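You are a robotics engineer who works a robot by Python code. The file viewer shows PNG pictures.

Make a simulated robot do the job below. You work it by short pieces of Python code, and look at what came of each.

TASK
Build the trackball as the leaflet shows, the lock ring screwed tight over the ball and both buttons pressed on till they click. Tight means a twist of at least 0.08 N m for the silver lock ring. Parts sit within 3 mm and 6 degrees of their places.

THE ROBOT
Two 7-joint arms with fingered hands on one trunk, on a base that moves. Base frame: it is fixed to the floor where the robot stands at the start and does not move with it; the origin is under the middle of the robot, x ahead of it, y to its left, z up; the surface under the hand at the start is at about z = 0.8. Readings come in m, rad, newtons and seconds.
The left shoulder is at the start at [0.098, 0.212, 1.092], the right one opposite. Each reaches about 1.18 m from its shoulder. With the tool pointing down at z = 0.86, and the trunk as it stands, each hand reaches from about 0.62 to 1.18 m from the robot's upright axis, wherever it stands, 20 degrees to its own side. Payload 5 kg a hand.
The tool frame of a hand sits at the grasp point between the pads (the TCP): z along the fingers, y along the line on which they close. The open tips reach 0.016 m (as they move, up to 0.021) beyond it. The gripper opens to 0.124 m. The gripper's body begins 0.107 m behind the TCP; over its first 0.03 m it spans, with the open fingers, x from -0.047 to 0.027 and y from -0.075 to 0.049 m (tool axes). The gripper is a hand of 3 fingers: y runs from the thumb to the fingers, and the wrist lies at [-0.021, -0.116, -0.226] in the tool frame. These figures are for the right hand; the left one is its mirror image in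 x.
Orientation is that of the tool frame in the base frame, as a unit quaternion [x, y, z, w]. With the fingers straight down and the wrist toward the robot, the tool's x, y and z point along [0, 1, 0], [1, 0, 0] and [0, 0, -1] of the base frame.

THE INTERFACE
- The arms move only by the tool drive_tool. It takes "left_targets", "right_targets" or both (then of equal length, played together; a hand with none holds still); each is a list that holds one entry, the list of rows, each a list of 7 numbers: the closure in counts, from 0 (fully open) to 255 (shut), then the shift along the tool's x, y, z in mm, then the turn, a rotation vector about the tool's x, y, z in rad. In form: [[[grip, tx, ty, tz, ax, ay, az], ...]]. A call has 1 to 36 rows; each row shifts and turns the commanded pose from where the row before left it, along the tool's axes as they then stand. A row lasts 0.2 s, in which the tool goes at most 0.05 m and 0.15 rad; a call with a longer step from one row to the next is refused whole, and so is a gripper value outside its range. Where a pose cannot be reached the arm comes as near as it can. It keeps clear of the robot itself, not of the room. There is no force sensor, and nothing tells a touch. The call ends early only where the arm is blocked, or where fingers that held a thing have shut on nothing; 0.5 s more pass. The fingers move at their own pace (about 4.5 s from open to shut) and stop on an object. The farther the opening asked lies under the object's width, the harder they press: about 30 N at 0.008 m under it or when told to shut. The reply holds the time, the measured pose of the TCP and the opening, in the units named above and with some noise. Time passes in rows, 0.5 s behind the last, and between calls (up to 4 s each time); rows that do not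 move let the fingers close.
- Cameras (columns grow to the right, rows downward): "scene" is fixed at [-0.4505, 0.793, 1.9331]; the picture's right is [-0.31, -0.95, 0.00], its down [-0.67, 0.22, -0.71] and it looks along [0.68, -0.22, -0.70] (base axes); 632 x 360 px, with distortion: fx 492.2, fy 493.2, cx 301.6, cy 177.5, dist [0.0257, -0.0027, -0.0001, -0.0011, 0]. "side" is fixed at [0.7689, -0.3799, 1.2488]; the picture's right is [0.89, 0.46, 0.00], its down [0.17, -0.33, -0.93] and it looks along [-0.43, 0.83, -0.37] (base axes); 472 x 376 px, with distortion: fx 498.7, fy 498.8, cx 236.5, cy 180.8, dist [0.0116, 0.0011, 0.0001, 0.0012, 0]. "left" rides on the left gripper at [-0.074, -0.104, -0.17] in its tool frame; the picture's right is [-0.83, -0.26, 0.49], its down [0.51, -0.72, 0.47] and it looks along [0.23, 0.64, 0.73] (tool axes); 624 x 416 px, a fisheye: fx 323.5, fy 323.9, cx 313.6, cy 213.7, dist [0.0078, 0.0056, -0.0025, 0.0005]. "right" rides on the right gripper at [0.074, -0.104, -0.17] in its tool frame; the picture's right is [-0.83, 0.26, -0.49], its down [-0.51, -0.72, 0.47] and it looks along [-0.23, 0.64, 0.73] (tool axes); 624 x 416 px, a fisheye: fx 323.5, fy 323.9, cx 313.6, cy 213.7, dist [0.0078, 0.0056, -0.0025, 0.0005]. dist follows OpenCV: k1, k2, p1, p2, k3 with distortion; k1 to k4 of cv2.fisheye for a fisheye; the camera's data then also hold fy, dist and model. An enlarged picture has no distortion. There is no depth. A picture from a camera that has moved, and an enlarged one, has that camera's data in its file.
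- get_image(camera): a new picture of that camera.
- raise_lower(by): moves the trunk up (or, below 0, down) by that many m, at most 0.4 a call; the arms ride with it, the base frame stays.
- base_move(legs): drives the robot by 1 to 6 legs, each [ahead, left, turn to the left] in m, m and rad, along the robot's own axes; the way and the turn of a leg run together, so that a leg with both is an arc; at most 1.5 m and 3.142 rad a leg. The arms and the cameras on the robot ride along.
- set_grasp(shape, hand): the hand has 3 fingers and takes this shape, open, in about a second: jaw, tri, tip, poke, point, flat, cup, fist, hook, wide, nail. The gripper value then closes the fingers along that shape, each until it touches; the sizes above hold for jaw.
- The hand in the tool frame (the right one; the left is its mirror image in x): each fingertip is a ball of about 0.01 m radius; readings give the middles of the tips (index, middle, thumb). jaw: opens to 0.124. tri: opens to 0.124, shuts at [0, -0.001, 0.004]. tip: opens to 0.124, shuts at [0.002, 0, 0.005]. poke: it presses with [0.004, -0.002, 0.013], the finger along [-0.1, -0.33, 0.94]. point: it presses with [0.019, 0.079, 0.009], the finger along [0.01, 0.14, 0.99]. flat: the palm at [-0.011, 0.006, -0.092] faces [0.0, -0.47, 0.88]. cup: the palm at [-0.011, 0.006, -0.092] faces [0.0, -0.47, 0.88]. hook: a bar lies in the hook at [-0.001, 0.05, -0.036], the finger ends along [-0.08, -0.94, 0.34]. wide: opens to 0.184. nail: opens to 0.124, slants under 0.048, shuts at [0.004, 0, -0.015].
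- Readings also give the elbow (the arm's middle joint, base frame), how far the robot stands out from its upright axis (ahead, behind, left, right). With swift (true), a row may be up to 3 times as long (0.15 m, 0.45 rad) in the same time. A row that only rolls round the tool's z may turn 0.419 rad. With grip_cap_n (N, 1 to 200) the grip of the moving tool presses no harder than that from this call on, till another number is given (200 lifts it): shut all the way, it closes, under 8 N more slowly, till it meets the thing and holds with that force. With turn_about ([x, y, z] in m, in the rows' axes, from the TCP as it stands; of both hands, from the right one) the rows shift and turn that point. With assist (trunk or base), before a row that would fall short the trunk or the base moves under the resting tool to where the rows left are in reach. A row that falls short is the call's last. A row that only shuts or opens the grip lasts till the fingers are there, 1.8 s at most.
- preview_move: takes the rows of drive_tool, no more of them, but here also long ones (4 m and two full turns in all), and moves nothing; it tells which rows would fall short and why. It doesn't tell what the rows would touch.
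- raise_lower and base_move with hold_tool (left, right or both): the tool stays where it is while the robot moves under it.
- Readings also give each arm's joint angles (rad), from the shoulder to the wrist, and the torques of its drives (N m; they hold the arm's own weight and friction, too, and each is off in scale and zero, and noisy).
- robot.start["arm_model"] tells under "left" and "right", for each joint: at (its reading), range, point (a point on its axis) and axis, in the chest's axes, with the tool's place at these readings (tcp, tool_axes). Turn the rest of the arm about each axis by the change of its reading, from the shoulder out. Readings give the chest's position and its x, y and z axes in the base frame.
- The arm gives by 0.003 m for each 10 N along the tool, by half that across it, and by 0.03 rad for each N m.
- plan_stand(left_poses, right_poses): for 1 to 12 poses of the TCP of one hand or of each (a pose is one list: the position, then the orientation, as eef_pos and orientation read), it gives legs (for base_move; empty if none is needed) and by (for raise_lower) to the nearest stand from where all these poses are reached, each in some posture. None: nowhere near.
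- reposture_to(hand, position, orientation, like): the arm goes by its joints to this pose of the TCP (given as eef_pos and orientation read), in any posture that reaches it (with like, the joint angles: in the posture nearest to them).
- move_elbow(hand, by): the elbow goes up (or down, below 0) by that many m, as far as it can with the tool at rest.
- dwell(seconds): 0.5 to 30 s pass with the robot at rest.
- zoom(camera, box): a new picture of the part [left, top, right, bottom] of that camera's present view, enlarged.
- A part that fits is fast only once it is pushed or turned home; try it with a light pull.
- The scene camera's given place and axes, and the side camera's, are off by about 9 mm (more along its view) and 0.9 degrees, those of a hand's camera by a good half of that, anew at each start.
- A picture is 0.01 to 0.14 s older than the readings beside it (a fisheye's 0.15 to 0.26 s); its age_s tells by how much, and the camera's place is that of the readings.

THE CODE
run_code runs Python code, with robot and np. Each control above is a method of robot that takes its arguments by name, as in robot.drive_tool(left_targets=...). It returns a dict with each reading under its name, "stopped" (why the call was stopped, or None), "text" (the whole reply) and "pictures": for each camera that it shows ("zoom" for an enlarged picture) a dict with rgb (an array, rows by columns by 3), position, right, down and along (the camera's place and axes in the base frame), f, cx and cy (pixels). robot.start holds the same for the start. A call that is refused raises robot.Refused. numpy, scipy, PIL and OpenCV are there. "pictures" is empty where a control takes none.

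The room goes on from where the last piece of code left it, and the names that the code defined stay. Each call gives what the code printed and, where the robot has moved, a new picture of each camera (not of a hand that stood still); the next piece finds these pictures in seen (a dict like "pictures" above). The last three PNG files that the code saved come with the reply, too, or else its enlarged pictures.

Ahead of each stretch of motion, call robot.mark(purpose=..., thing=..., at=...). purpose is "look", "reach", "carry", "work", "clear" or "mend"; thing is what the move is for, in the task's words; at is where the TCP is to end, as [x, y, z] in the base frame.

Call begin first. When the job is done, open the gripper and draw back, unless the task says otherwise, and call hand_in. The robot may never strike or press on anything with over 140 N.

Request:
begin()

```text
The code runs in /workdir/runs/start0.
clock: 0.0
left_eef_pos: [0.4561, 0.6382, 1.1063]
left_orientation: [0.707, 0.707, 0.0, 0.0]
left_width: 0.1235
left_shape: jaw
left_fingertips: [[-0.0092, 0.0701, 0.0048], [0.0158, 0.0706, 0.0054], [-0.0004, -0.0716, 0.0014]]
left_joint angles: [0.394, 1.248, 1.162, 1.988, 1.482, -1.887, 0.126]
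left_joint torques: [12.06, 38.7, 11.33, 4.58, 0.22, 0.91, 0.57]
left_elbow: [0.0835, 0.6766, 0.9716]
right_eef_pos: [0.6917, 0.0566, 1.1422]
right_orientation: [0.707, 0.707, 0.0, 0.001]
right_width: 0.1238
right_shape: jaw
right_fingertips: [[0.009, 0.0712, 0.0041], [-0.0164, 0.0714, 0.005], [0.0006, -0.0719, 0.002]]
right_joint angles: [2.525, 0.447, -1.342, 1.873, -1.82, 1.735, -1.768]
right_joint torques: [53.12, -0.37, 18.28, -7.26, -1.54, -0.59, 0.17]
right_elbow: [0.517, -0.3881, 1.2445]
trunk travel left (down, up): [-0.281, 0.283]
robot x, y, heading: [-0.0015, 0.002, -0.002]
stands out: [0.787, 0.296, 0.765, 0.465]
chest position: [0.0825, 0.0002, 1.1029]
chest axes: [[0.8102, 0.0, -0.5861], [0.0, 1.0, 0.0], [0.5861, 0.0, 0.8102]]
at 0 s; pictures: scene, right, left, side
```

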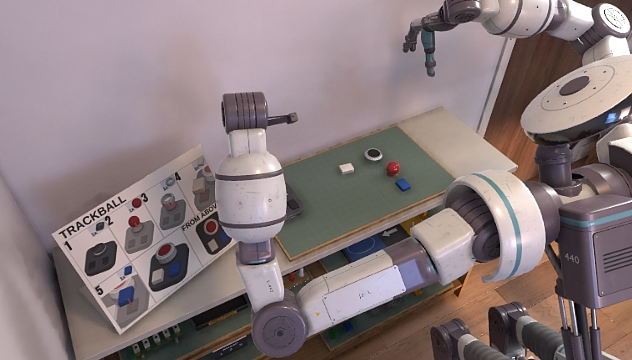

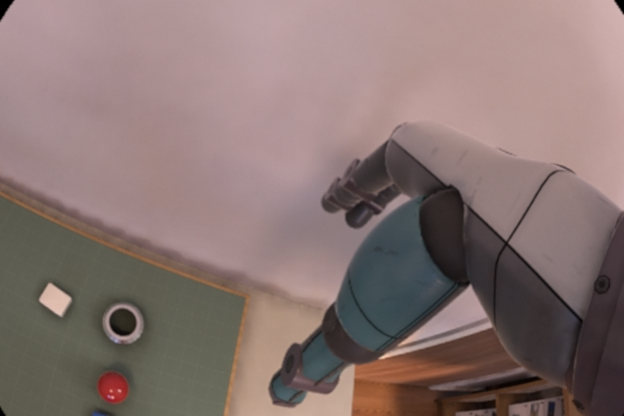

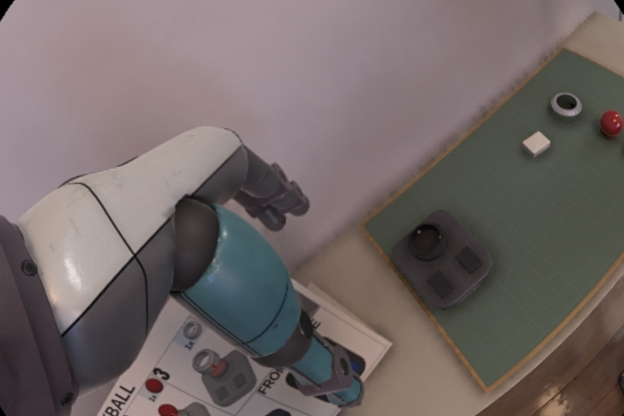

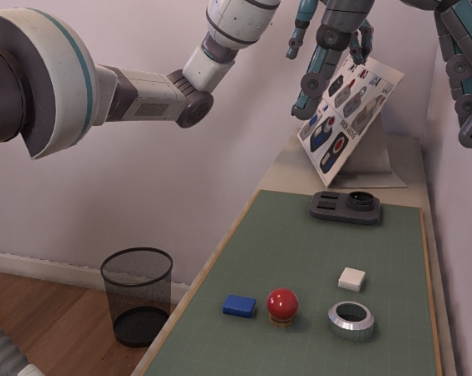

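```python
from PIL import Image
import cv2
def save(p,name):
    Image.fromarray(np.asarray(p['rgb'] if isinstance(p,dict) else p).astype(np.uint8)).save(name)
def zoom(cam,box,name=None):
    r=robot.zoom(camera=cam,box=box); p=r['pictures']['zoom']
    if name: save(p,name)
    return p
a=zoom('scene',[45,135,245,340],'a.png')
print({k:v for k,v in a.items() if k!='rgb'}, a['rgb'].shape)
b=zoom('side',[290,50,410,195],'b.png')
c=zoom('left',[90,280,400,416],'c.png')
print(robot.start.keys())
print(robot.start['arm_model'])
```

```text
{'position': array([-0.4505,  0.793 ,  1.9331]), 'right': array([-0.3055, -0.9522,  0.    ]), 'down': array([-0.6713,  0.2154, -0.7092]), 'along': array([ 0.6753, -0.2167, -0.705 ]), 'f': 862.1, 'cx': 576.8, 'cy': 74.2, 'age_s': 0.054} (357, 632, 3)
dict_keys(['stopped', 'text', 'clock', 'left_eef_pos', 'left_orientation', 'left_width', 'left_shape', 'left_fingertips', 'left_joint angles', 'left_joint torques', 'left_elbow', 'right_eef_pos', 'right_orientation', 'right_width', 'right_shape', 'right_fingertips', 'right_joint angles', 'right_joint torques', 'right_elbow', 'trunk travel left (down, up)', 'robot x, y, heading', 'stands out', 'chest position', 'chest axes', 'pictures', 'arm_model'])
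{'left': {'at': [0.39479, 1.24826, 1.16169, 1.98863, 1.48266, -1.88722, 0.12549], 'range': [[-1.15192, 2.96706], [-0.40143, 2.56563], [-2.56563, 2.56563], [0.03491, 2.51327], [-2.86234, 2.86234], [-2.00713, 2.00713], [-3.00197, 3.00197]], 'point': [[0.02, 0.1279, 0.0], [0.02, 0.2117, 0.0], [0.0375, 0.3478, -0.042], [0.0795, 0.6759, -0.1057], [0.0812, 0.6945, 0.0389], [0.0752, 0.6587, 0.337], [0.1278, 0.6587, 0.3208]], 'axis': [[0.0, -1.0, 0.0], [0.923, 0.0, 0.3847], [-0.122, -0.9484, 0.2926], [0.992, -0.1261, 0.0047], [0.0199, 0.1189, -0.9927], [-0.0368, -0.9921, -0.1196], [-0.9557, 0.0, 0.2944]], 'slides': [False, False, False, False, False, False, False], 'tcp': [0.3012, 0.6374, 0.2222], 'tool_axes': [[0.0, 1.0, 0.0], [0.8103, 0.0001, 0.5861], [0.5861, 0.0, -0.8103]]}, 'right': {'at': [2.52584, 0.44611, -1.34251, 1.87256, -1.82038, 1.73538, -1.76872], 'range': [[-1.15192, 2.96706], [-0.40143, 2.56563], [-2.56563, 2.56563], [0.03491, 2.51327], [-2.86234, 2.86234], [-2.00713, 2.00713], [-3.00197, 3.00197]], 'point': [[0.02, -0.128, 0.0], [0.02, -0.2117, 0.0], [0.0948, -0.2737, 0.1057], [0.2714, -0.3866, 0.3693], [0.2758, -0.2553, 0.4326], [0.2459, 0.0351, 0.5027], [0.2985, 0.0351, 0.4865]], 'axis': [[0.0, -1.0, 0.0], [0.8163, 0.0, -0.5776], [0.5211, -0.4315, 0.7364], [-0.8515, -0.2041, 0.4829], [-0.0995, 0.9673, 0.2335], [-0.2886, 0.1965, -0.9371], [0.9557, -0.0001, -0.2943]], 'slides': [False, False, False, False, False, False, False], 'tcp': [0.4719, 0.0565, 0.3879], 'tool_axes': [[0.0, 1.0, -0.0001], [0.8102, 0.0, 0.5861], [0.5861, -0.0001, -0.8102]]}}
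at 0 s; pictures: a.png, b.png, c.png
```

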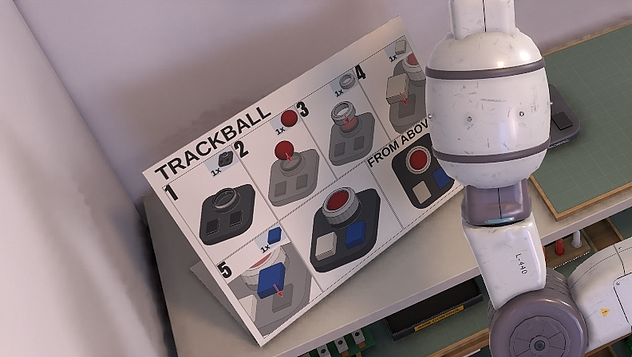

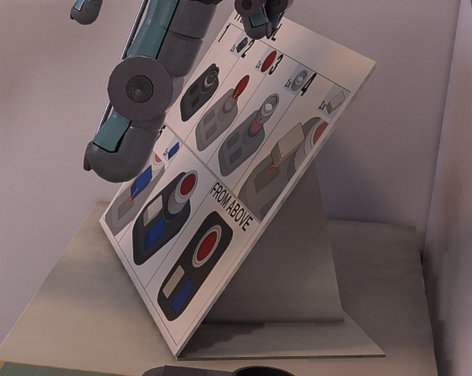

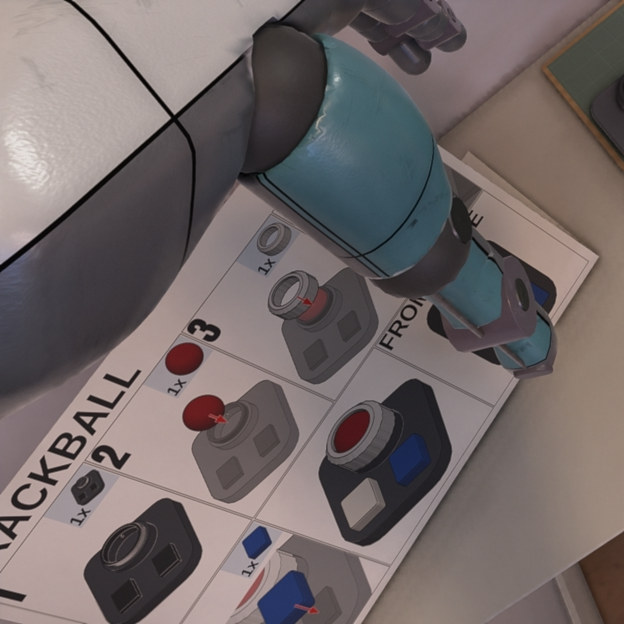

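```python
a=zoom('scene',[115,150,225,235],'a.png')
b=zoom('scene',[85,235,200,330],'b.png')
c=zoom('side',[295,95,385,190],'c.png')
```

```text
at 0 s; pictures: a.png, b.png, c.png
```

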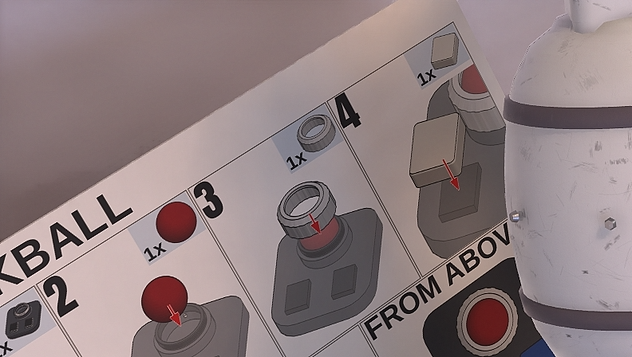

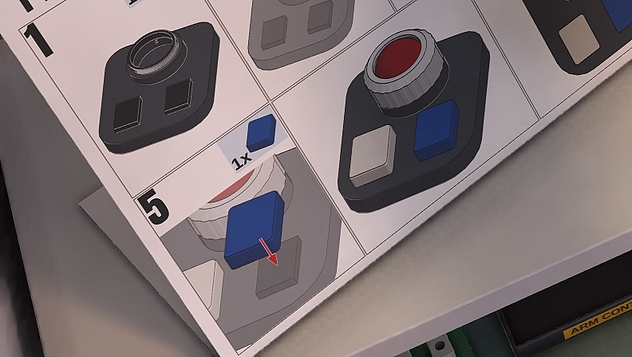

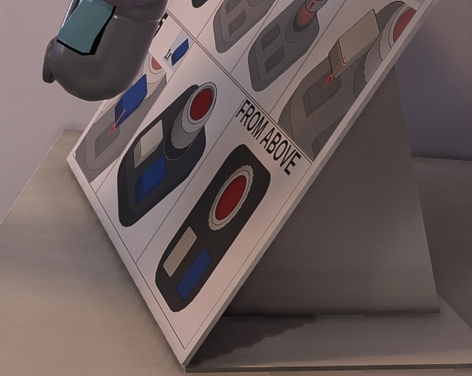

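```python
s1=zoom('side',[300,175,390,240],'a.png')
s2=zoom('side',[215,270,310,345],'b.png')
s3=zoom('side',[305,260,395,350],'c.png')
```

```text
at 0 s; pictures: a.png, b.png, c.png
```

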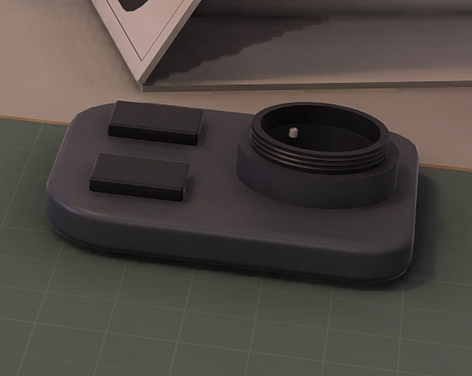

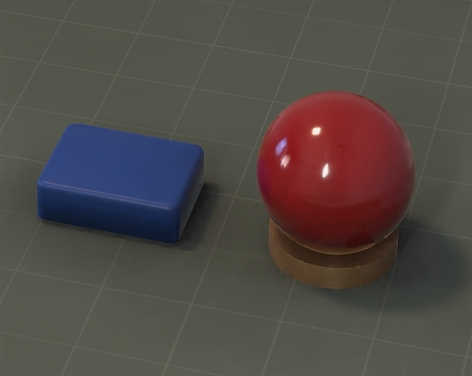

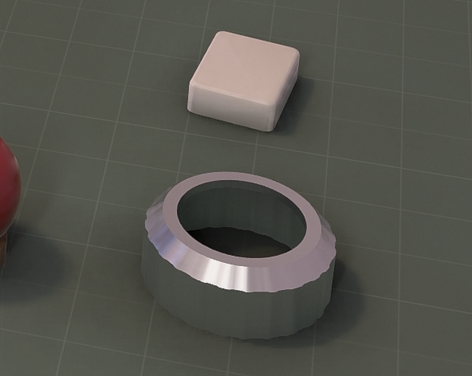

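```python
l1=zoom('left',[380,195,505,320],'a.png')
r1=zoom('right',[20,270,166,416],'b.png')
c1=zoom('scene',[325,140,425,200],'c.png')
```

```text
at 0 s; pictures: a.png, b.png, c.png
```

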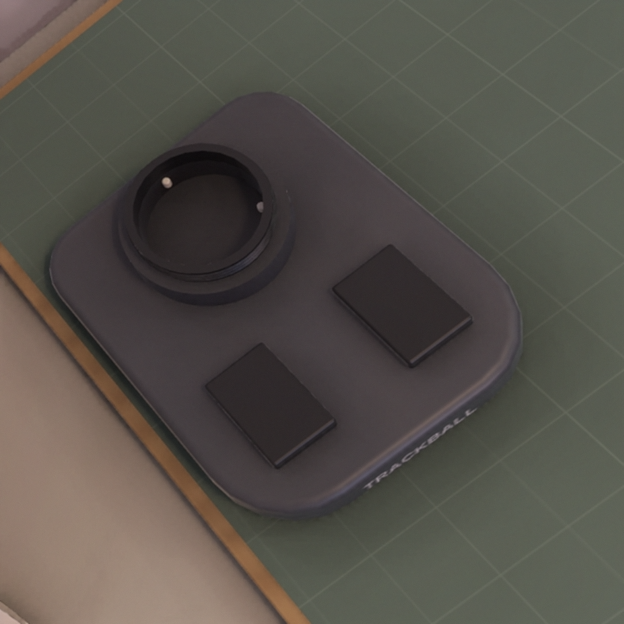

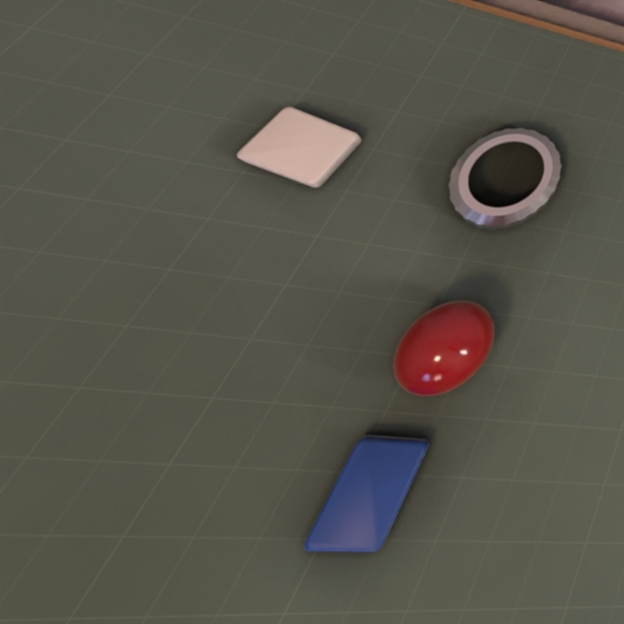

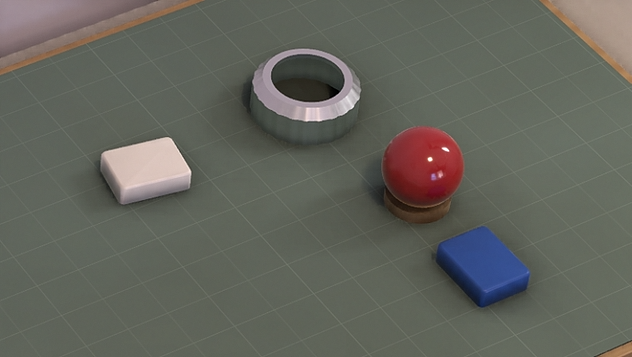

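```python
from scipy.spatial.transform import Rotation as Rot
from scipy.optimize import least_squares
np.set_printoptions(precision=4,suppress=True,linewidth=160)
def ray(p,u,v):
    d=np.array(p['along'])+np.array(p['right'])*(u-p['cx'])/p['f']+np.array(p['down'])*(v-p['cy'])/p.get('fy',p['f'])
    return np.array(p['position']),d/np.linalg.norm(d)
def onz(p,u,v,z):
    o,d=ray(p,u,v); return o+d*(z-o[2])/d[2]
def tri(obs):
    A=np.zeros((3,3));b=np.zeros(3)
    rs=[ray(*o) for o in obs]
    for o,d in rs:
        M=np.eye(3)-np.outer(d,d);A+=M;b+=M@o
    x=np.linalg.solve(A,b)
    return x,[round(np.linalg.norm(np.cross(x-o,d))*1000,1) for o,d in rs]
for n,p in dict(s1=s1,s2=s2,s3=s3,l1=l1,r1=r1,c1=c1).items(): print(n,{k:v for k,v in p.items() if k!='rgb'})
print('ball',tri([(s2,336,171),(r1,444,348),(c1,422,167)]))
print('ring',tri([(s3,242,218),(r1,506,174),(c1,307,77)]))
print('white',tri([(s3,245,68),(r1,299,147),(c1,143,162)]))
print('blue',tri([(s2,122,164),(r1,368,495),(c1,483,258)]))
l2=zoom('left',[505,70,624,189],'a.png')
c2=zoom('scene',[265,160,365,265],'b.png')
c3=zoom('scene',[265,105,475,265],'c.png')
```

```text
s1 {'position': array([ 0.7689, -0.3799,  1.2488]), 'right': array([0.8879, 0.46  , 0.    ]), 'down': array([ 0.1698, -0.3278, -0.9294]), 'along': array([-0.4275,  0.8252, -0.3692]), 'f': 2622.8, 'cx': -333.5, 'cy': 47.7, 'age_s': 0.104}
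s2 {'position': array([ 0.7689, -0.3799,  1.2488]), 'right': array([0.8879, 0.46  , 0.    ]), 'down': array([ 0.1698, -0.3278, -0.9294]), 'along': array([-0.4275,  0.8252, -0.3692]), 'f': 2480.4, 'cx': 107.0, 'cy': -441.2, 'age_s': 0.104}
s3 {'position': array([ 0.7689, -0.3799,  1.2488]), 'right': array([0.8879, 0.46  , 0.    ]), 'down': array([ 0.1698, -0.3278, -0.9294]), 'along': array([-0.4275,  0.8252, -0.3692]), 'f': 2089.2, 'cx': -238.3, 'cy': -331.1, 'age_s': 0.104}
l1 {'position': array([0.3528, 0.5661, 1.2767]), 'right': array([-0.2621, -0.8311, -0.4905]), 'down': array([-0.7223,  0.506 , -0.4714]), 'along': array([ 0.64  ,  0.2308, -0.733 ]), 'f': 1274.3, 'cx': -265.5, 'cy': 106.9, 'age_s': 0.197}
r1 {'position': array([0.5866, 0.1326, 1.3113]), 'right': array([ 0.2633, -0.8294,  0.4928]), 'down': array([-0.7214, -0.5084, -0.4703]), 'along': array([ 0.6405, -0.2317, -0.7322]), 'f': 582.5, 'cx': 912.2, 'cy': -57.1, 'age_s': 0.241}
c1 {'position': array([-0.4505,  0.793 ,  1.9331]), 'right': array([-0.3055, -0.9522,  0.    ]), 'down': array([-0.6713,  0.2154, -0.7092]), 'along': array([ 0.6753, -0.2167, -0.705 ]), 'f': 2938.2, 'cx': -122.0, 'cy': 223.3, 'age_s': 0.054}
ball (array([0.5595, 0.1606, 0.8333]), [np.float64(3.4), np.float64(3.4), np.float64(4.0)])
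ring (array([0.6481, 0.1891, 0.8315]), [np.float64(3.3), np.float64(3.6), np.float64(4.4)])
white (array([0.6219, 0.2959, 0.8196]), [np.float64(3.5), np.float64(3.9), np.float64(3.5)])
blue (array([0.4969, 0.1525, 0.8203]), [np.float64(3.3), np.float64(3.3), np.float64(3.5)])
at 0 s; pictures: a.png, b.png, c.png
```

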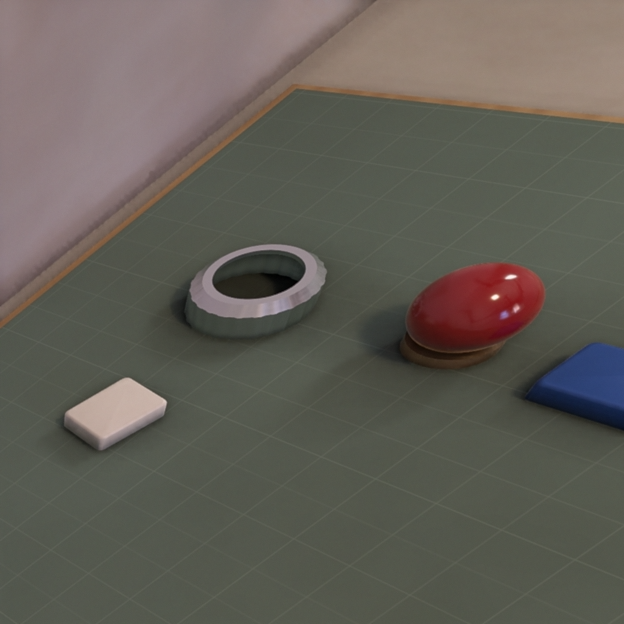

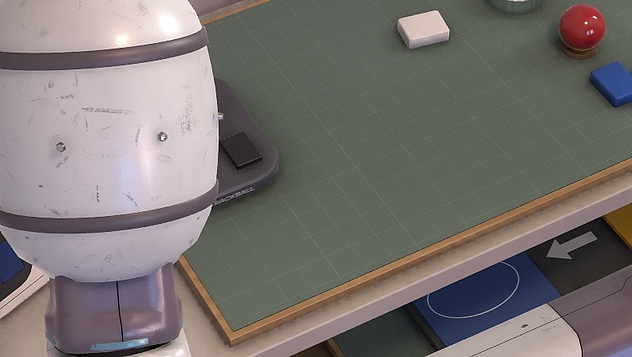

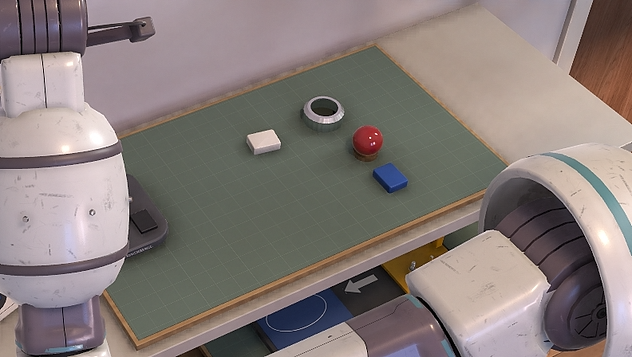

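```python
def proj(p,X):
    X=np.atleast_2d(X)-np.array(p['position'])
    x=X@np.array(p['right']);y=X@np.array(p['down']);z=X@np.array(p['along'])
    fx=p['f'];fy=p.get('fy',fx)
    if 'dist' in p and p['dist'] is not None:
        k=p['dist']
        if len(k)==4:
            r=np.hypot(x,y);th=np.arctan2(r,z);td=th*(1+k[0]*th**2+k[1]*th**4+k[2]*th**6+k[3]*th**8)
            a=td*x/np.maximum(r,1e-9);b=td*y/np.maximum(r,1e-9)
        else:
            a0=x/z;b0=y/z;r2=a0*a0+b0*b0;s=1+k[0]*r2+k[1]*r2**2+k[4]*r2**3
            a=a0*s+2*k[2]*a0*b0+k[3]*(r2+2*a0*a0);b=b0*s+k[2]*(r2+2*b0*b0)+2*k[3]*a0*b0
    else: a=x/z;b=y/z
    return np.stack([p['cx']+fx*a,p['cy']+fy*b],1)
def ortho(p,cx,cy,half,z,n=600):
    g=(np.arange(n)-n/2)*2*half/n
    X=np.stack([cx-g[:,None]+0*g[None,:],cy-g[None,:]+0*g[:,None],np.full((n,n),z)],-1).reshape(-1,3)
    uv=proj(p,X).reshape(n,n,2).astype(np.float32)
    return cv2.remap(np.asarray(p['rgb']).astype(np.uint8),uv[...,0],uv[...,1],cv2.INTER_CUBIC)
P0=robot.start['pictures']
for k,p in P0.items(): print(k,{a:b for a,b in p.items() if a!='rgb'})
ims=[ortho(P0[k],0.55,0.35,0.45,0.807,500) for k in ['scene','side','left','right']]
save(np.vstack([np.hstack(ims[:2]),np.hstack(ims[2:])]),'a.png')
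```

```text
scene {'position': array([-0.4505,  0.793 ,  1.9331]), 'right': array([-0.3055, -0.9522,  0.    ]), 'down': array([-0.6713,  0.2154, -0.7092]), 'along': array([ 0.6753, -0.2167, -0.705 ]), 'f': 492.2, 'cx': 301.6, 'cy': 177.5, 'fy': 493.2, 'dist': array([ 0.0257, -0.0027, -0.0001, -0.0011,  0.    ]), 'model': 'radial', 'age_s': 0.054}
right {'position': array([0.5866, 0.1326, 1.3113]), 'right': array([ 0.2633, -0.8294,  0.4928]), 'down': array([-0.7214, -0.5084, -0.4703]), 'along': array([ 0.6405, -0.2317, -0.7322]), 'f': 323.5, 'cx': 313.6, 'cy': 213.7, 'fy': 323.9, 'dist': array([ 0.0078,  0.0056, -0.0025,  0.0005]), 'model': 'fisheye', 'age_s': 0.241}
left {'position': array([0.3528, 0.5661, 1.2767]), 'right': array([-0.2621, -0.8311, -0.4905]), 'down': array([-0.7223,  0.506 , -0.4714]), 'along': array([ 0.64  ,  0.2308, -0.733 ]), 'f': 323.5, 'cx': 313.6, 'cy': 213.7, 'fy': 323.9, 'dist': array([ 0.0078,  0.0056, -0.0025,  0.0005]), 'model': 'fisheye', 'age_s': 0.197}
side {'position': array([ 0.7689, -0.3799,  1.2488]), 'right': array([0.8879, 0.46  , 0.    ]), 'down': array([ 0.1698, -0.3278, -0.9294]), 'along': array([-0.4275,  0.8252, -0.3692]), 'f': 498.7, 'cx': 236.5, 'cy': 180.8, 'fy': 498.8, 'dist': array([0.0116, 0.0011, 0.0001, 0.0012, 0.    ]), 'model': 'radial', 'age_s': 0.104}
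at 0 s; pictures: a.png
```

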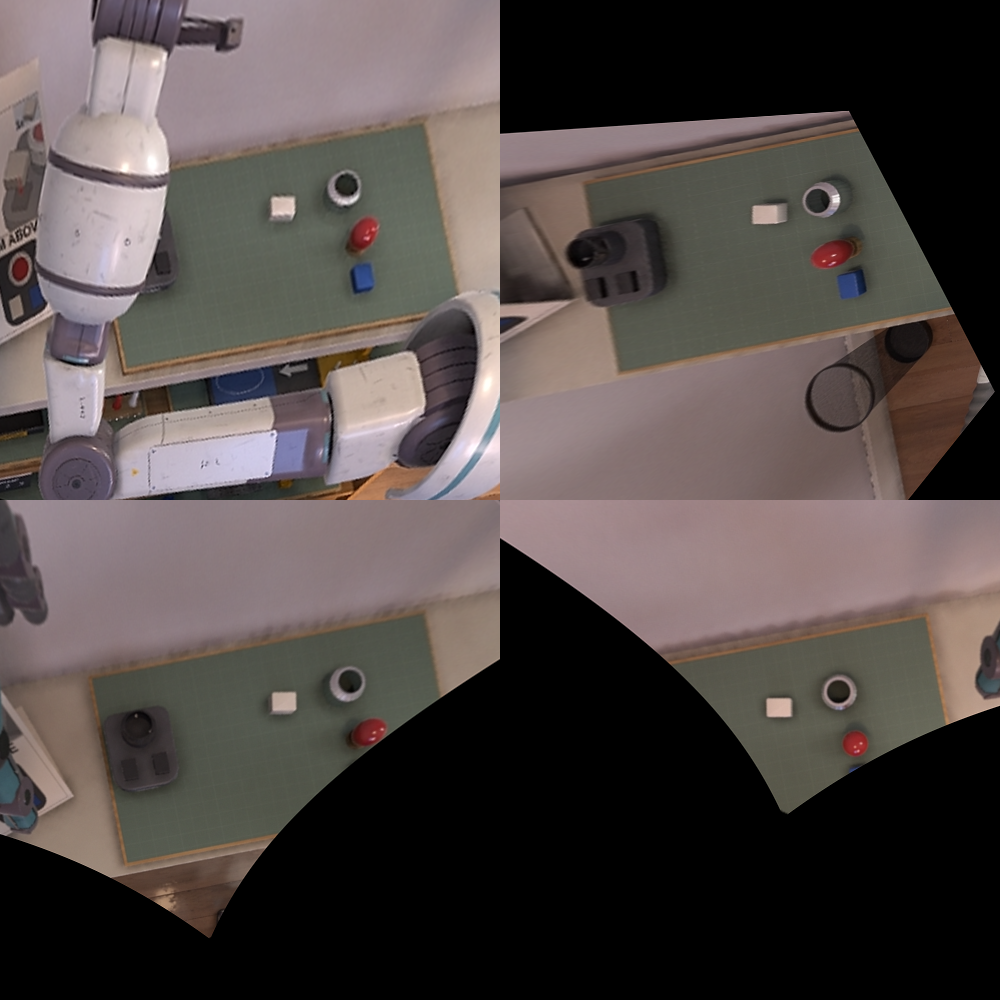

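```python
def tiles(cam,x0,y0,x1,y1,w,h):
    out=[]
    nx=int(np.ceil((x1-x0)/w));ny=int(np.ceil((y1-y0)/h))
    for x in np.linspace(x0,x1-w,nx):
        for y in np.linspace(y0,y1-h,ny):
            out.append(zoom(cam,[int(x),int(y),int(x)+w,int(y)+h]))
    return out
T={}
T['side']=tiles('side',140,180,450,376,110,88)
T['scene']=tiles('scene',268,120,460,265,105,60)
T['left']=tiles('left',355,40,624,400,125,125)
T['right']=tiles('right',0,185,255,416,110,110)
def mosaic(ts,cx,cy,hx,hy,z,res=0.0006,yaw=0):
    nx=int(2*hx/res);ny=int(2*hy/res)
    a=-(np.arange(nx)-nx/2)*res;b=-(np.arange(ny)-ny/2)*res
    A,B=np.meshgrid(a,b,indexing='ij');c,s=np.cos(yaw),np.sin(yaw)
    X=np.stack([cx+c*A-s*B,cy+s*A+c*B,np.full(A.shape,z)],-1).reshape(-1,3)
    out=np.zeros((nx,ny,3),np.uint8)
    for p in ts:
        uv=proj(p,X).reshape(nx,ny,2).astype(np.float32);H,W=p['rgb'].shape[:2]
        m=(uv[...,0]>1)&(uv[...,0]<W-2)&(uv[...,1]>1)&(uv[...,1]<H-2)
        im=cv2.remap(np.asarray(p['rgb']).astype(np.uint8),uv[...,0],uv[...,1],cv2.INTER_LINEAR)
        out[m]=im[m]
    return out
for k,n in [('side','a'),('left','b'),('scene','c')]:
    save(mosaic(T[k],0.565,0.305,0.2,0.34,0.807,0.0006,np.radians(10)),n+'.png')
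```

```text
at 0 s; pictures: a.png, b.png, c.png
```

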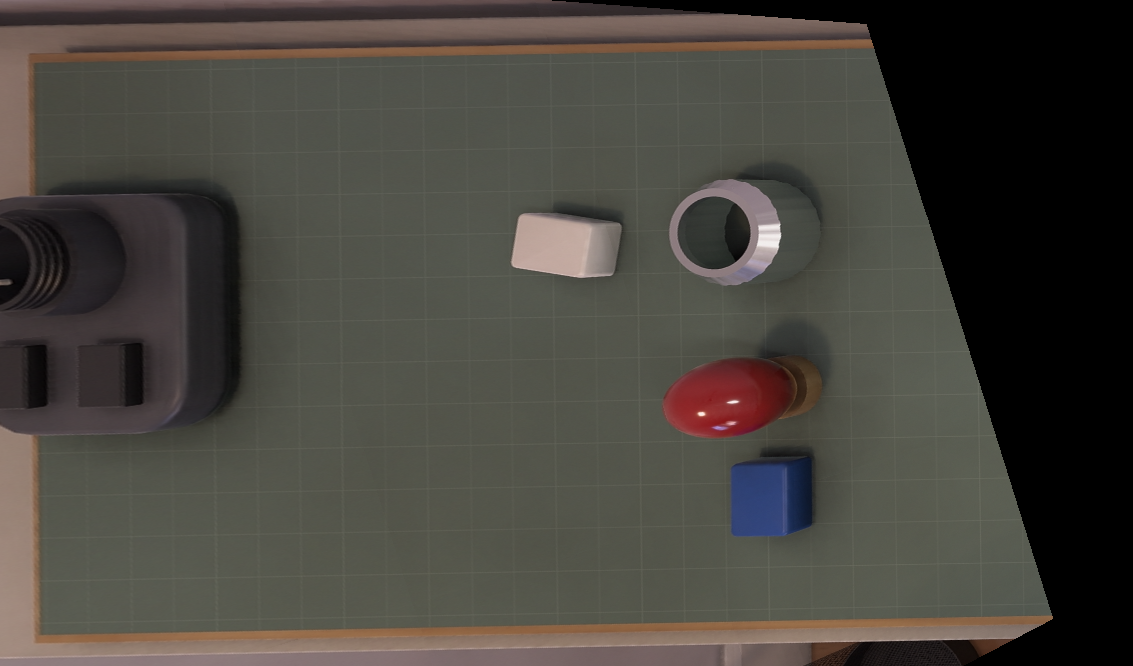

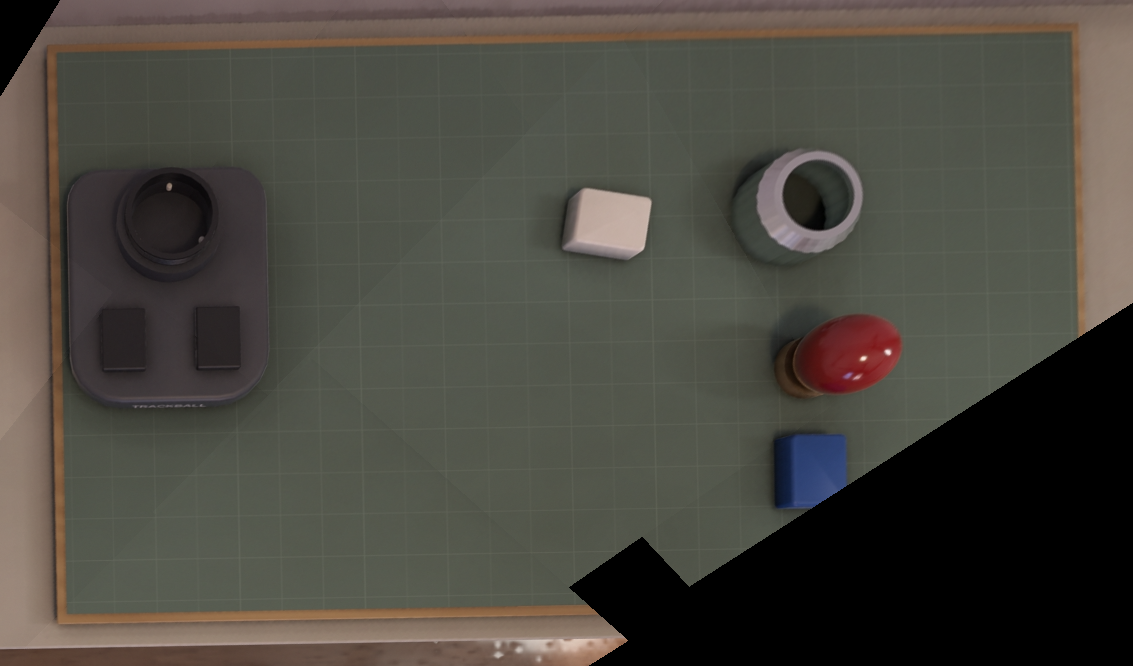

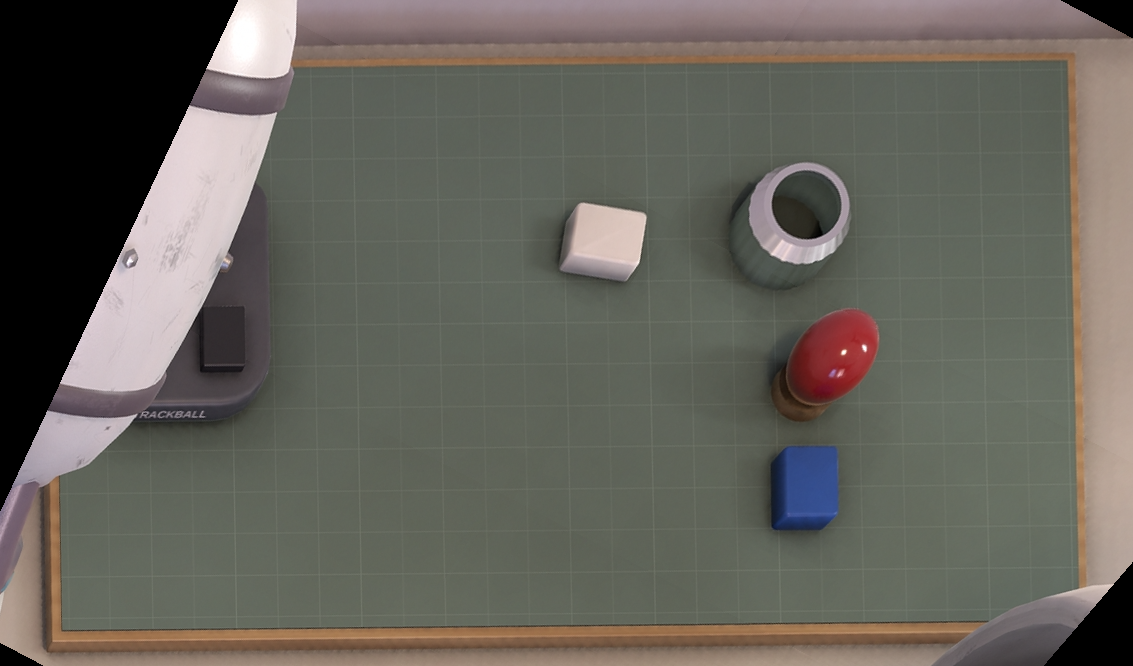

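```python
from scipy.ndimage import gaussian_filter, map_coordinates, gaussian_filter1d
def camT(p):
    M=np.eye(4);R=np.stack([p['right'],p['down'],p['along']],1);U,_,Vt=np.linalg.svd(R);M[:3,:3]=U@Vt;M[:3,3]=p['position'];return M
def withT(p,M):
    q=dict(p);q['right'],q['down'],q['along'],q['position']=M[:3,0],M[:3,1],M[:3,2],M[:3,3];return q
def se3(x):
    M=np.eye(4);M[:3,:3]=Rot.from_rotvec(x[3:6]).as_matrix();M[:3,3]=x[:3];return M
def unse3(M): return np.r_[M[:3,3],Rot.from_matrix(M[:3,:3]).as_rotvec()]
inv=np.linalg.inv
def app(M,X): return np.asarray(X)@M[:3,:3].T+M[:3,3]
G=0.025
def gridobs(ts,Mc,rng=0.005,step=0.0001):
    # returns list of (camera-frame direction, axis, value)
    obs=[]
    ss=np.arange(-rng,rng+1e-9,step);ll=np.linspace(-0.008,0.008,33)
    for p in ts:
        q=withT(p,Mc);H,W=p['rgb'].shape[:2];im=np.asarray(p['rgb']).astype(np.float32)
        for ax in (0,1):
            for i in range(-7,7):
                for j in range(-10,15):
                    c=np.array([i*G,j*G,0.]);c[1-ax]+=G/2
                    if c[0]>0.15 or c[1]>0.35: continue
                    if (c-Mc[:3,3])@Mc[:3,2]<0.02: continue
                    u=proj(q,c)[0]
                    if not(0<u[0]<W and 0<u[1]<H): continue
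                    X=np.zeros((len(ll),len(ss),3))+c;X[...,ax]+=ss[None,:];X[...,1-ax]+=ll[:,None]
                    uv=proj(q,X.reshape(-1,3)).reshape(len(ll),len(ss),2).astype(np.float32)
                    if uv.min()<1 or uv[...,0].max()>W-2 or uv[...,1].max()>H-2: continue
                    pa=cv2.remap(im,uv[...,0],uv[...,1],cv2.INTER_LINEAR)
                    m=pa.mean((0,1))
                    if not(m[1]>m[0]-4 and m[1]>m[2]+2) or pa.reshape(-1,3).std(0).max()>8: continue
                    pr=pa.mean((0,2));r=gaussian_filter1d(pr,0.0003/step)-gaussian_filter1d(pr,0.0012/step)
                    k=np.argmax(r)
                    if k<5 or k>len(r)-6 or r[k]<0.7: continue
                    oth=r[np.abs(ss-ss[k])>0.0015]
                    if len(oth) and oth.max()>0.5*r[k]: continue
                    d=0.5*(r[k-1]-r[k+1])/(r[k-1]-2*r[k]+r[k+1])
                    x=c.copy();x[ax]+=ss[k]+d*step
                    dc=app(inv(Mc),x);obs.append((dc/np.linalg.norm(dc),ax,c[ax]))
    return (np.array([o[0] for o in obs]),np.array([o[1] for o in obs]),np.array([o[2] for o in obs]))
def gridres(Mc,ob):
    D,ax,val=ob;d=D@Mc[:3,:3].T;o=Mc[:3,3];X=o+d*(-o[2]/d[:,2])[:,None]
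    return X[np.arange(len(ax)),ax]-val
def register(ts,Mc,rngs=(0.008,0.004,0.003),verbose=True):
    for rng in rngs:
        ob=gridobs(ts,Mc,rng)
        s=least_squares(lambda x:gridres(Mc@se3(x),ob)*1000,np.zeros(6),loss='soft_l1',f_scale=0.2,x_scale=0.01)
        Mc=Mc@se3(s.x)
    r=gridres(Mc,ob)*1000
    if verbose: print('n',len(r),'med',np.median(abs(r)).round(3),'rms',r.std().round(3))
    return Mc,ob
def org(px,py):
    a=-(py-333)*0.0006;b=-(px-566.5)*0.0006;c,s=np.cos(np.radians(10)),np.sin(np.radians(10))
    return [0.565+c*a-s*b,0.305+s*a+c*b,0.807]
init={'side':se3(np.r_[org(638,316),0,0,np.radians(10.9)]),'left':se3(np.r_[org(652,300),0,0,np.radians(11)]),'scene':se3(np.r_[org(649,322),0,0,np.radians(10.8)])}
init['right']=init['left']@se3([-0.005,0,0,0,0,0])
MC={};OB={}
for k in T:
    MC[k],OB[k]=register(T[k],inv(init[k])@camT(T[k][0]))
    B=camT(T[k][0])@inv(MC[k]);x=unse3(B);print(k,x[:3],np.degrees(x[3:]))
ims=[mosaic([withT(p,MC[k]) for p in T[k]],-0.012,0.05,0.19,0.33,0,0.0011) for k in T]
save(np.vstack([np.hstack(ims[:2]),np.hstack(ims[2:])]),'a.png')
```

```text
n 601 med 0.111 rms 0.176
side [0.5855 0.2562 0.8129] [ 0.155   0.1977 11.0212]
n 679 med 0.108 rms 0.162
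scene [0.5755 0.26   0.8125] [ 0.1259  0.6717 10.6874]
n 823 med 0.095 rms 0.146
left [0.5934 0.2586 0.8077] [-0.2237  0.1665 11.0401]
n 803 med 0.111 rms 0.162
right [0.5895 0.2551 0.8108] [-0.231   0.4642 10.5093]
at 0 s; pictures: a.png
```

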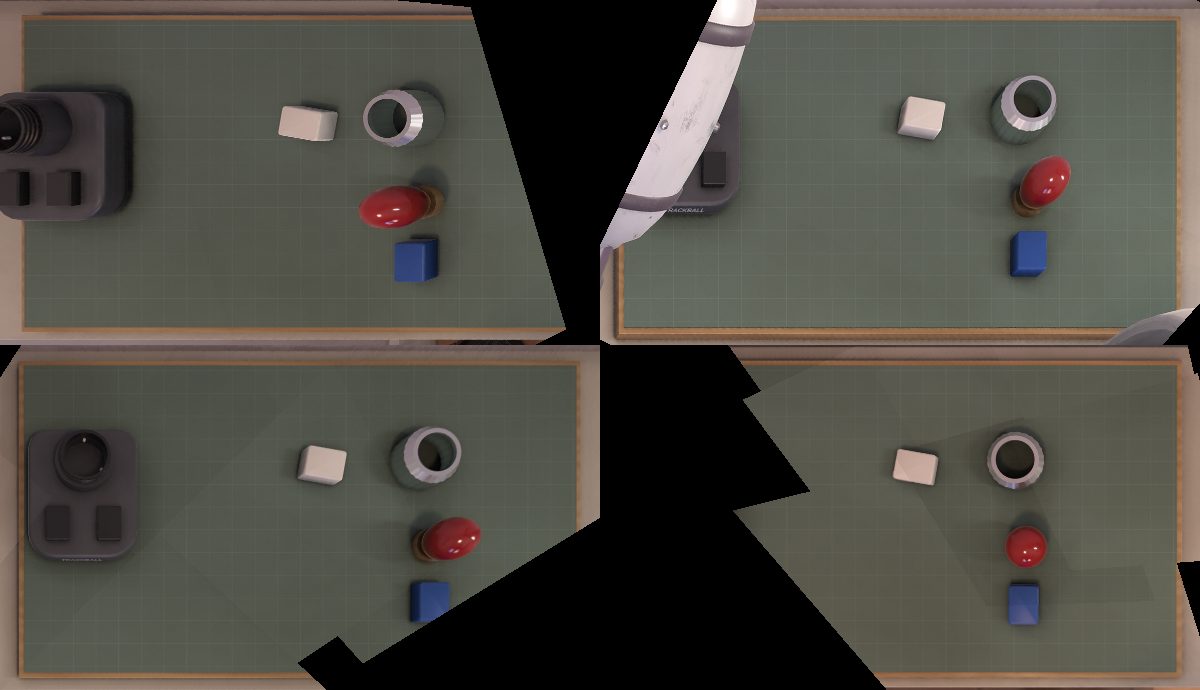

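```python
S1,S2,S3=[withT(p,MC['side']) for p in (s1,s2,s3)]
L1,L2=[withT(p,MC['left']) for p in (l1,l2)];R1=withT(r1,MC['right']);C1,C2,C3=[withT(p,MC['scene']) for p in (c1,c2,c3)]
print('ball',tri([(S2,336,171),(R1,444,348),(C1,422,167),(L2,475,307)]))
print('ring',tri([(S3,242,218),(R1,506,174),(C1,307,77),(L2,259,275)]))
print('white',tri([(S3,245,64),(R1,299,147),(C1,143,162),(L2,114,407)]))
print('blue',tri([(S2,122,164),(R1,368,495),(C1,483,258)]))
print('socket',tri([(S1,321,129),(L1,198,208)]))
for n,a,b in [('R near-r',(89,180),(472,317)),('R near-l',(99,153),(412,363)),('R far-l',(189,163),(332,289)),('R far-r',(183,191),(390,244)),('L near-r',(108,125),(336,420)),('L near-l',(117,100),(276,465)),('L far-l',(203,109),(205,386)),('L far-r',(198,135),(261,343))]:
    print(n,tri([(S1,*a),(L1,*b)]))
def views(c,half,z,cams=('side','scene','left','right'),n=300,gain=1,TT=None):
    ims=[]
    for k in cams:
        ts=[withT(p,MC[k]) for p in T[k]] if isinstance(k,str) else k
        im=mosaic(ts,c[0],c[1],half,half,z,2*half/n*0.99999)
        im=np.clip(im*float(gain),0,255).astype(np.uint8)
        ims.append(im)
    return np.hstack(ims)
save(np.vstack([views([-0.0,0.29],0.08,z,('side','scene','left'),400,2.2) for z in (0.027,0.042)]),'a.png')
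```

```text
ball (array([-0.0435, -0.0898,  0.0257]), [np.float64(0.7), np.float64(0.5), np.float64(0.5), np.float64(0.8)])
ring (array([ 0.0483, -0.078 ,  0.0234]), [np.float64(0.7), np.float64(0.3), np.float64(0.5), np.float64(0.8)])
white (array([0.0425, 0.0314, 0.0126]), [np.float64(0.4), np.float64(1.6), np.float64(1.4), np.float64(0.4)])
blue (array([-0.1059, -0.086 ,  0.0124]), [np.float64(0.4), np.float64(0.8), np.float64(0.5)])
socket (array([0.0387, 0.2912, 0.0372]), [np.float64(0.5), np.float64(0.5)])
R near-r (array([-0.0426,  0.252 ,  0.0226]), [np.float64(0.2), np.float64(0.2)])
R near-l (array([-0.0426,  0.2759,  0.0234]), [np.float64(0.3), np.float64(0.3)])
R far-l (array([-0.0082,  0.2766,  0.0233]), [np.float64(0.2), np.float64(0.2)])
R far-r (array([-0.0078,  0.2521,  0.0225]), [np.float64(0.2), np.float64(0.2)])
L near-r (array([-0.0427,  0.3058,  0.0228]), [np.float64(0.0), np.float64(0.0)])
L near-l (array([-0.0426,  0.33  ,  0.0236]), [np.float64(0.3), np.float64(0.3)])
L far-l (array([-0.0083,  0.3304,  0.0237]), [np.float64(0.3), np.float64(0.3)])
L far-r (array([-0.0078,  0.3064,  0.0225]), [np.float64(0.3), np.float64(0.3)])
at 0 s; pictures: a.png
```

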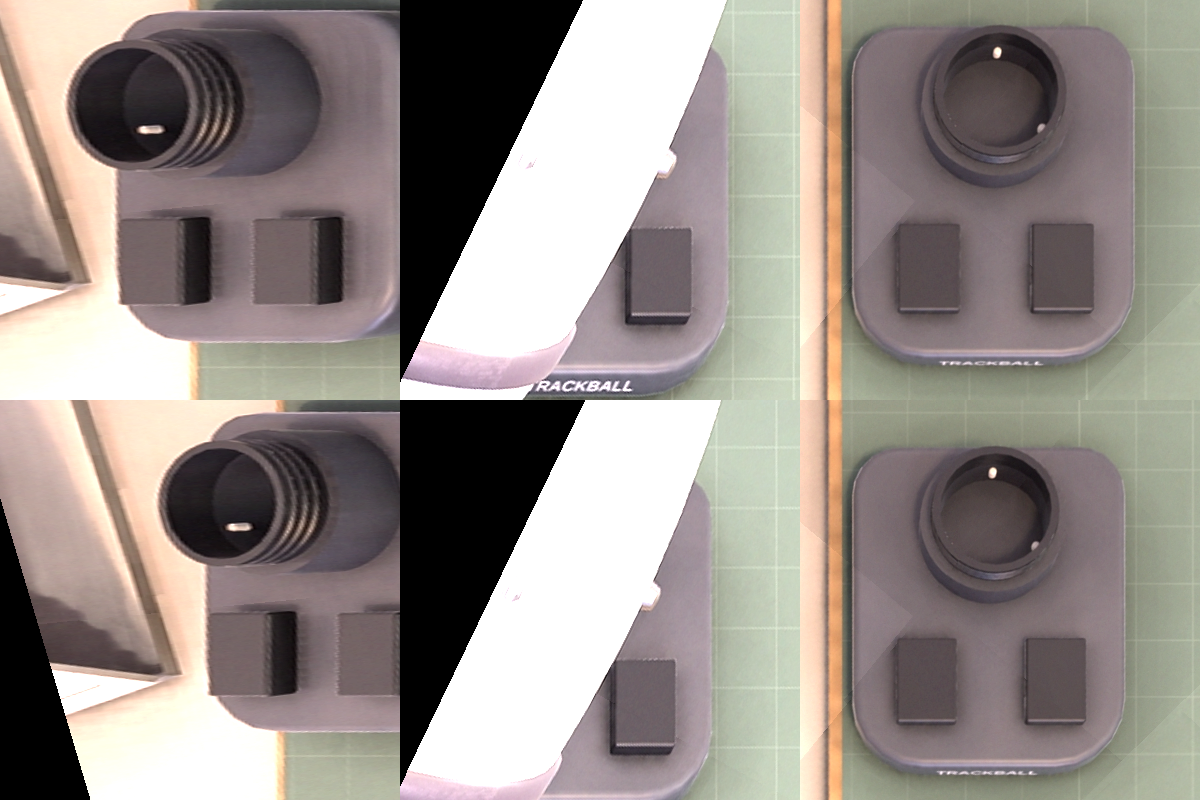

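```python
BM=se3([0.590,0.257,0.8095,0,0,np.radians(10.8)])
za=withT(zoom('scene',[45,135,245,340]),MC['scene']);zb=withT(zoom('side',[290,50,410,195]),MC['side']);zc=withT(zoom('left',[90,280,400,416]),MC['left'])
for n,o in [('TR',[(za,400,17),(zb,375,62)]),('BR',[(zb,178,358),(zc,598,258)]),('BL',[(za,260,346),(zb,100,222)])]:
    x,e=tri(o);print(n,x,app(BM,x),e)
print('table far-left back',onz(zb,415,226,-0.01),'front',onz(zb,95,203,-0.01))
def Rdown(yaw): return Rot.from_euler('z',yaw,degrees=True).as_matrix()@np.array([[0,1,0],[1,0,0],[0,0,-1.]])
def poseM(p,yaw):
    M=np.eye(4);M[:3,:3]=Rdown(yaw);M[:3,3]=p;return BM@M
def p7(M): return list(map(float,M[:3,3]))+list(map(float,Rot.from_matrix(M[:3,:3]).as_quat()))
W={'ball':([-0.0435,-0.0898,0.03],45),'ring':([0.048,-0.078,0.018],70),'white':([0.0425,0.0314,0.016],-9),'blue':([-0.106,-0.086,0.016],90),
 'sock100':([0.0387,0.2912,0.045],100),'sock45':([0.0387,0.2912,0.045],45),'sock0':([0.0387,0.2912,0.045],0),'sock-30':([0.0387,0.2912,0.045],-30),'postL':([-0.025,0.318,0.035],90),'postR':([-0.025,0.264,0.035],90)}
for k,v in W.items():
    r=robot.plan_stand(right_poses=[p7(poseM(*v))]);print(k,poseM(*v)[:3,3],r['text'])
print(robot.plan_stand(right_poses=[p7(poseM(*v)) for v in W.values()])['text'])
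save(views([0,0],0.08,0.0),'a.png')
```

```text
TR [0.096  0.4769 0.2517] [0.5949 0.7434 1.0612] [np.float64(1.3), np.float64(1.3)]
BR [-0.0423  0.4296 -0.0103] [0.468  0.6711 0.7992] [np.float64(1.5), np.float64(1.5)]
BL [-0.1798  0.8238 -0.008 ] [0.259  1.0325 0.8015] [np.float64(0.5), np.float64(0.5)]
table far-left back [ 0.1808  0.9211 -0.01  ] front [-0.2015  0.9096 -0.01  ]
ball [0.5641 0.1606 0.8395] legs: []
by: 0.0
ring [0.6518 0.1894 0.8275] legs: []
by: 0.0
white [0.6259 0.2958 0.8255] legs: []
by: 0.0
blue [0.502  0.1527 0.8255] legs: []
by: 0.0
sock100 [0.5734 0.5503 0.8545] legs: [[0.075, 0.075, 0.0]]
by: -0.1
sock45 [0.5734 0.5503 0.8545] legs: [[0.0, 0.075, 0.0]]
by: 0.0
sock0 [0.5734 0.5503 0.8545] legs: [[0.0, 0.075, 0.0]]
by: 0.0
sock-30 [0.5734 0.5503 0.8545] legs: [[0.0, 0.15, 0.0]]
by: 0.0
postL [0.5059 0.5647 0.8445] legs: [[0.075, 0.075, 0.0]]
by: 0.0
postR [0.516  0.5116 0.8445] legs: [[0.0, 0.075, 0.0]]
by: 0.0
legs: [[0.0, 0.15, 0.0]]
by: 0.0
at 0 s; pictures: scene, side, a.png
```

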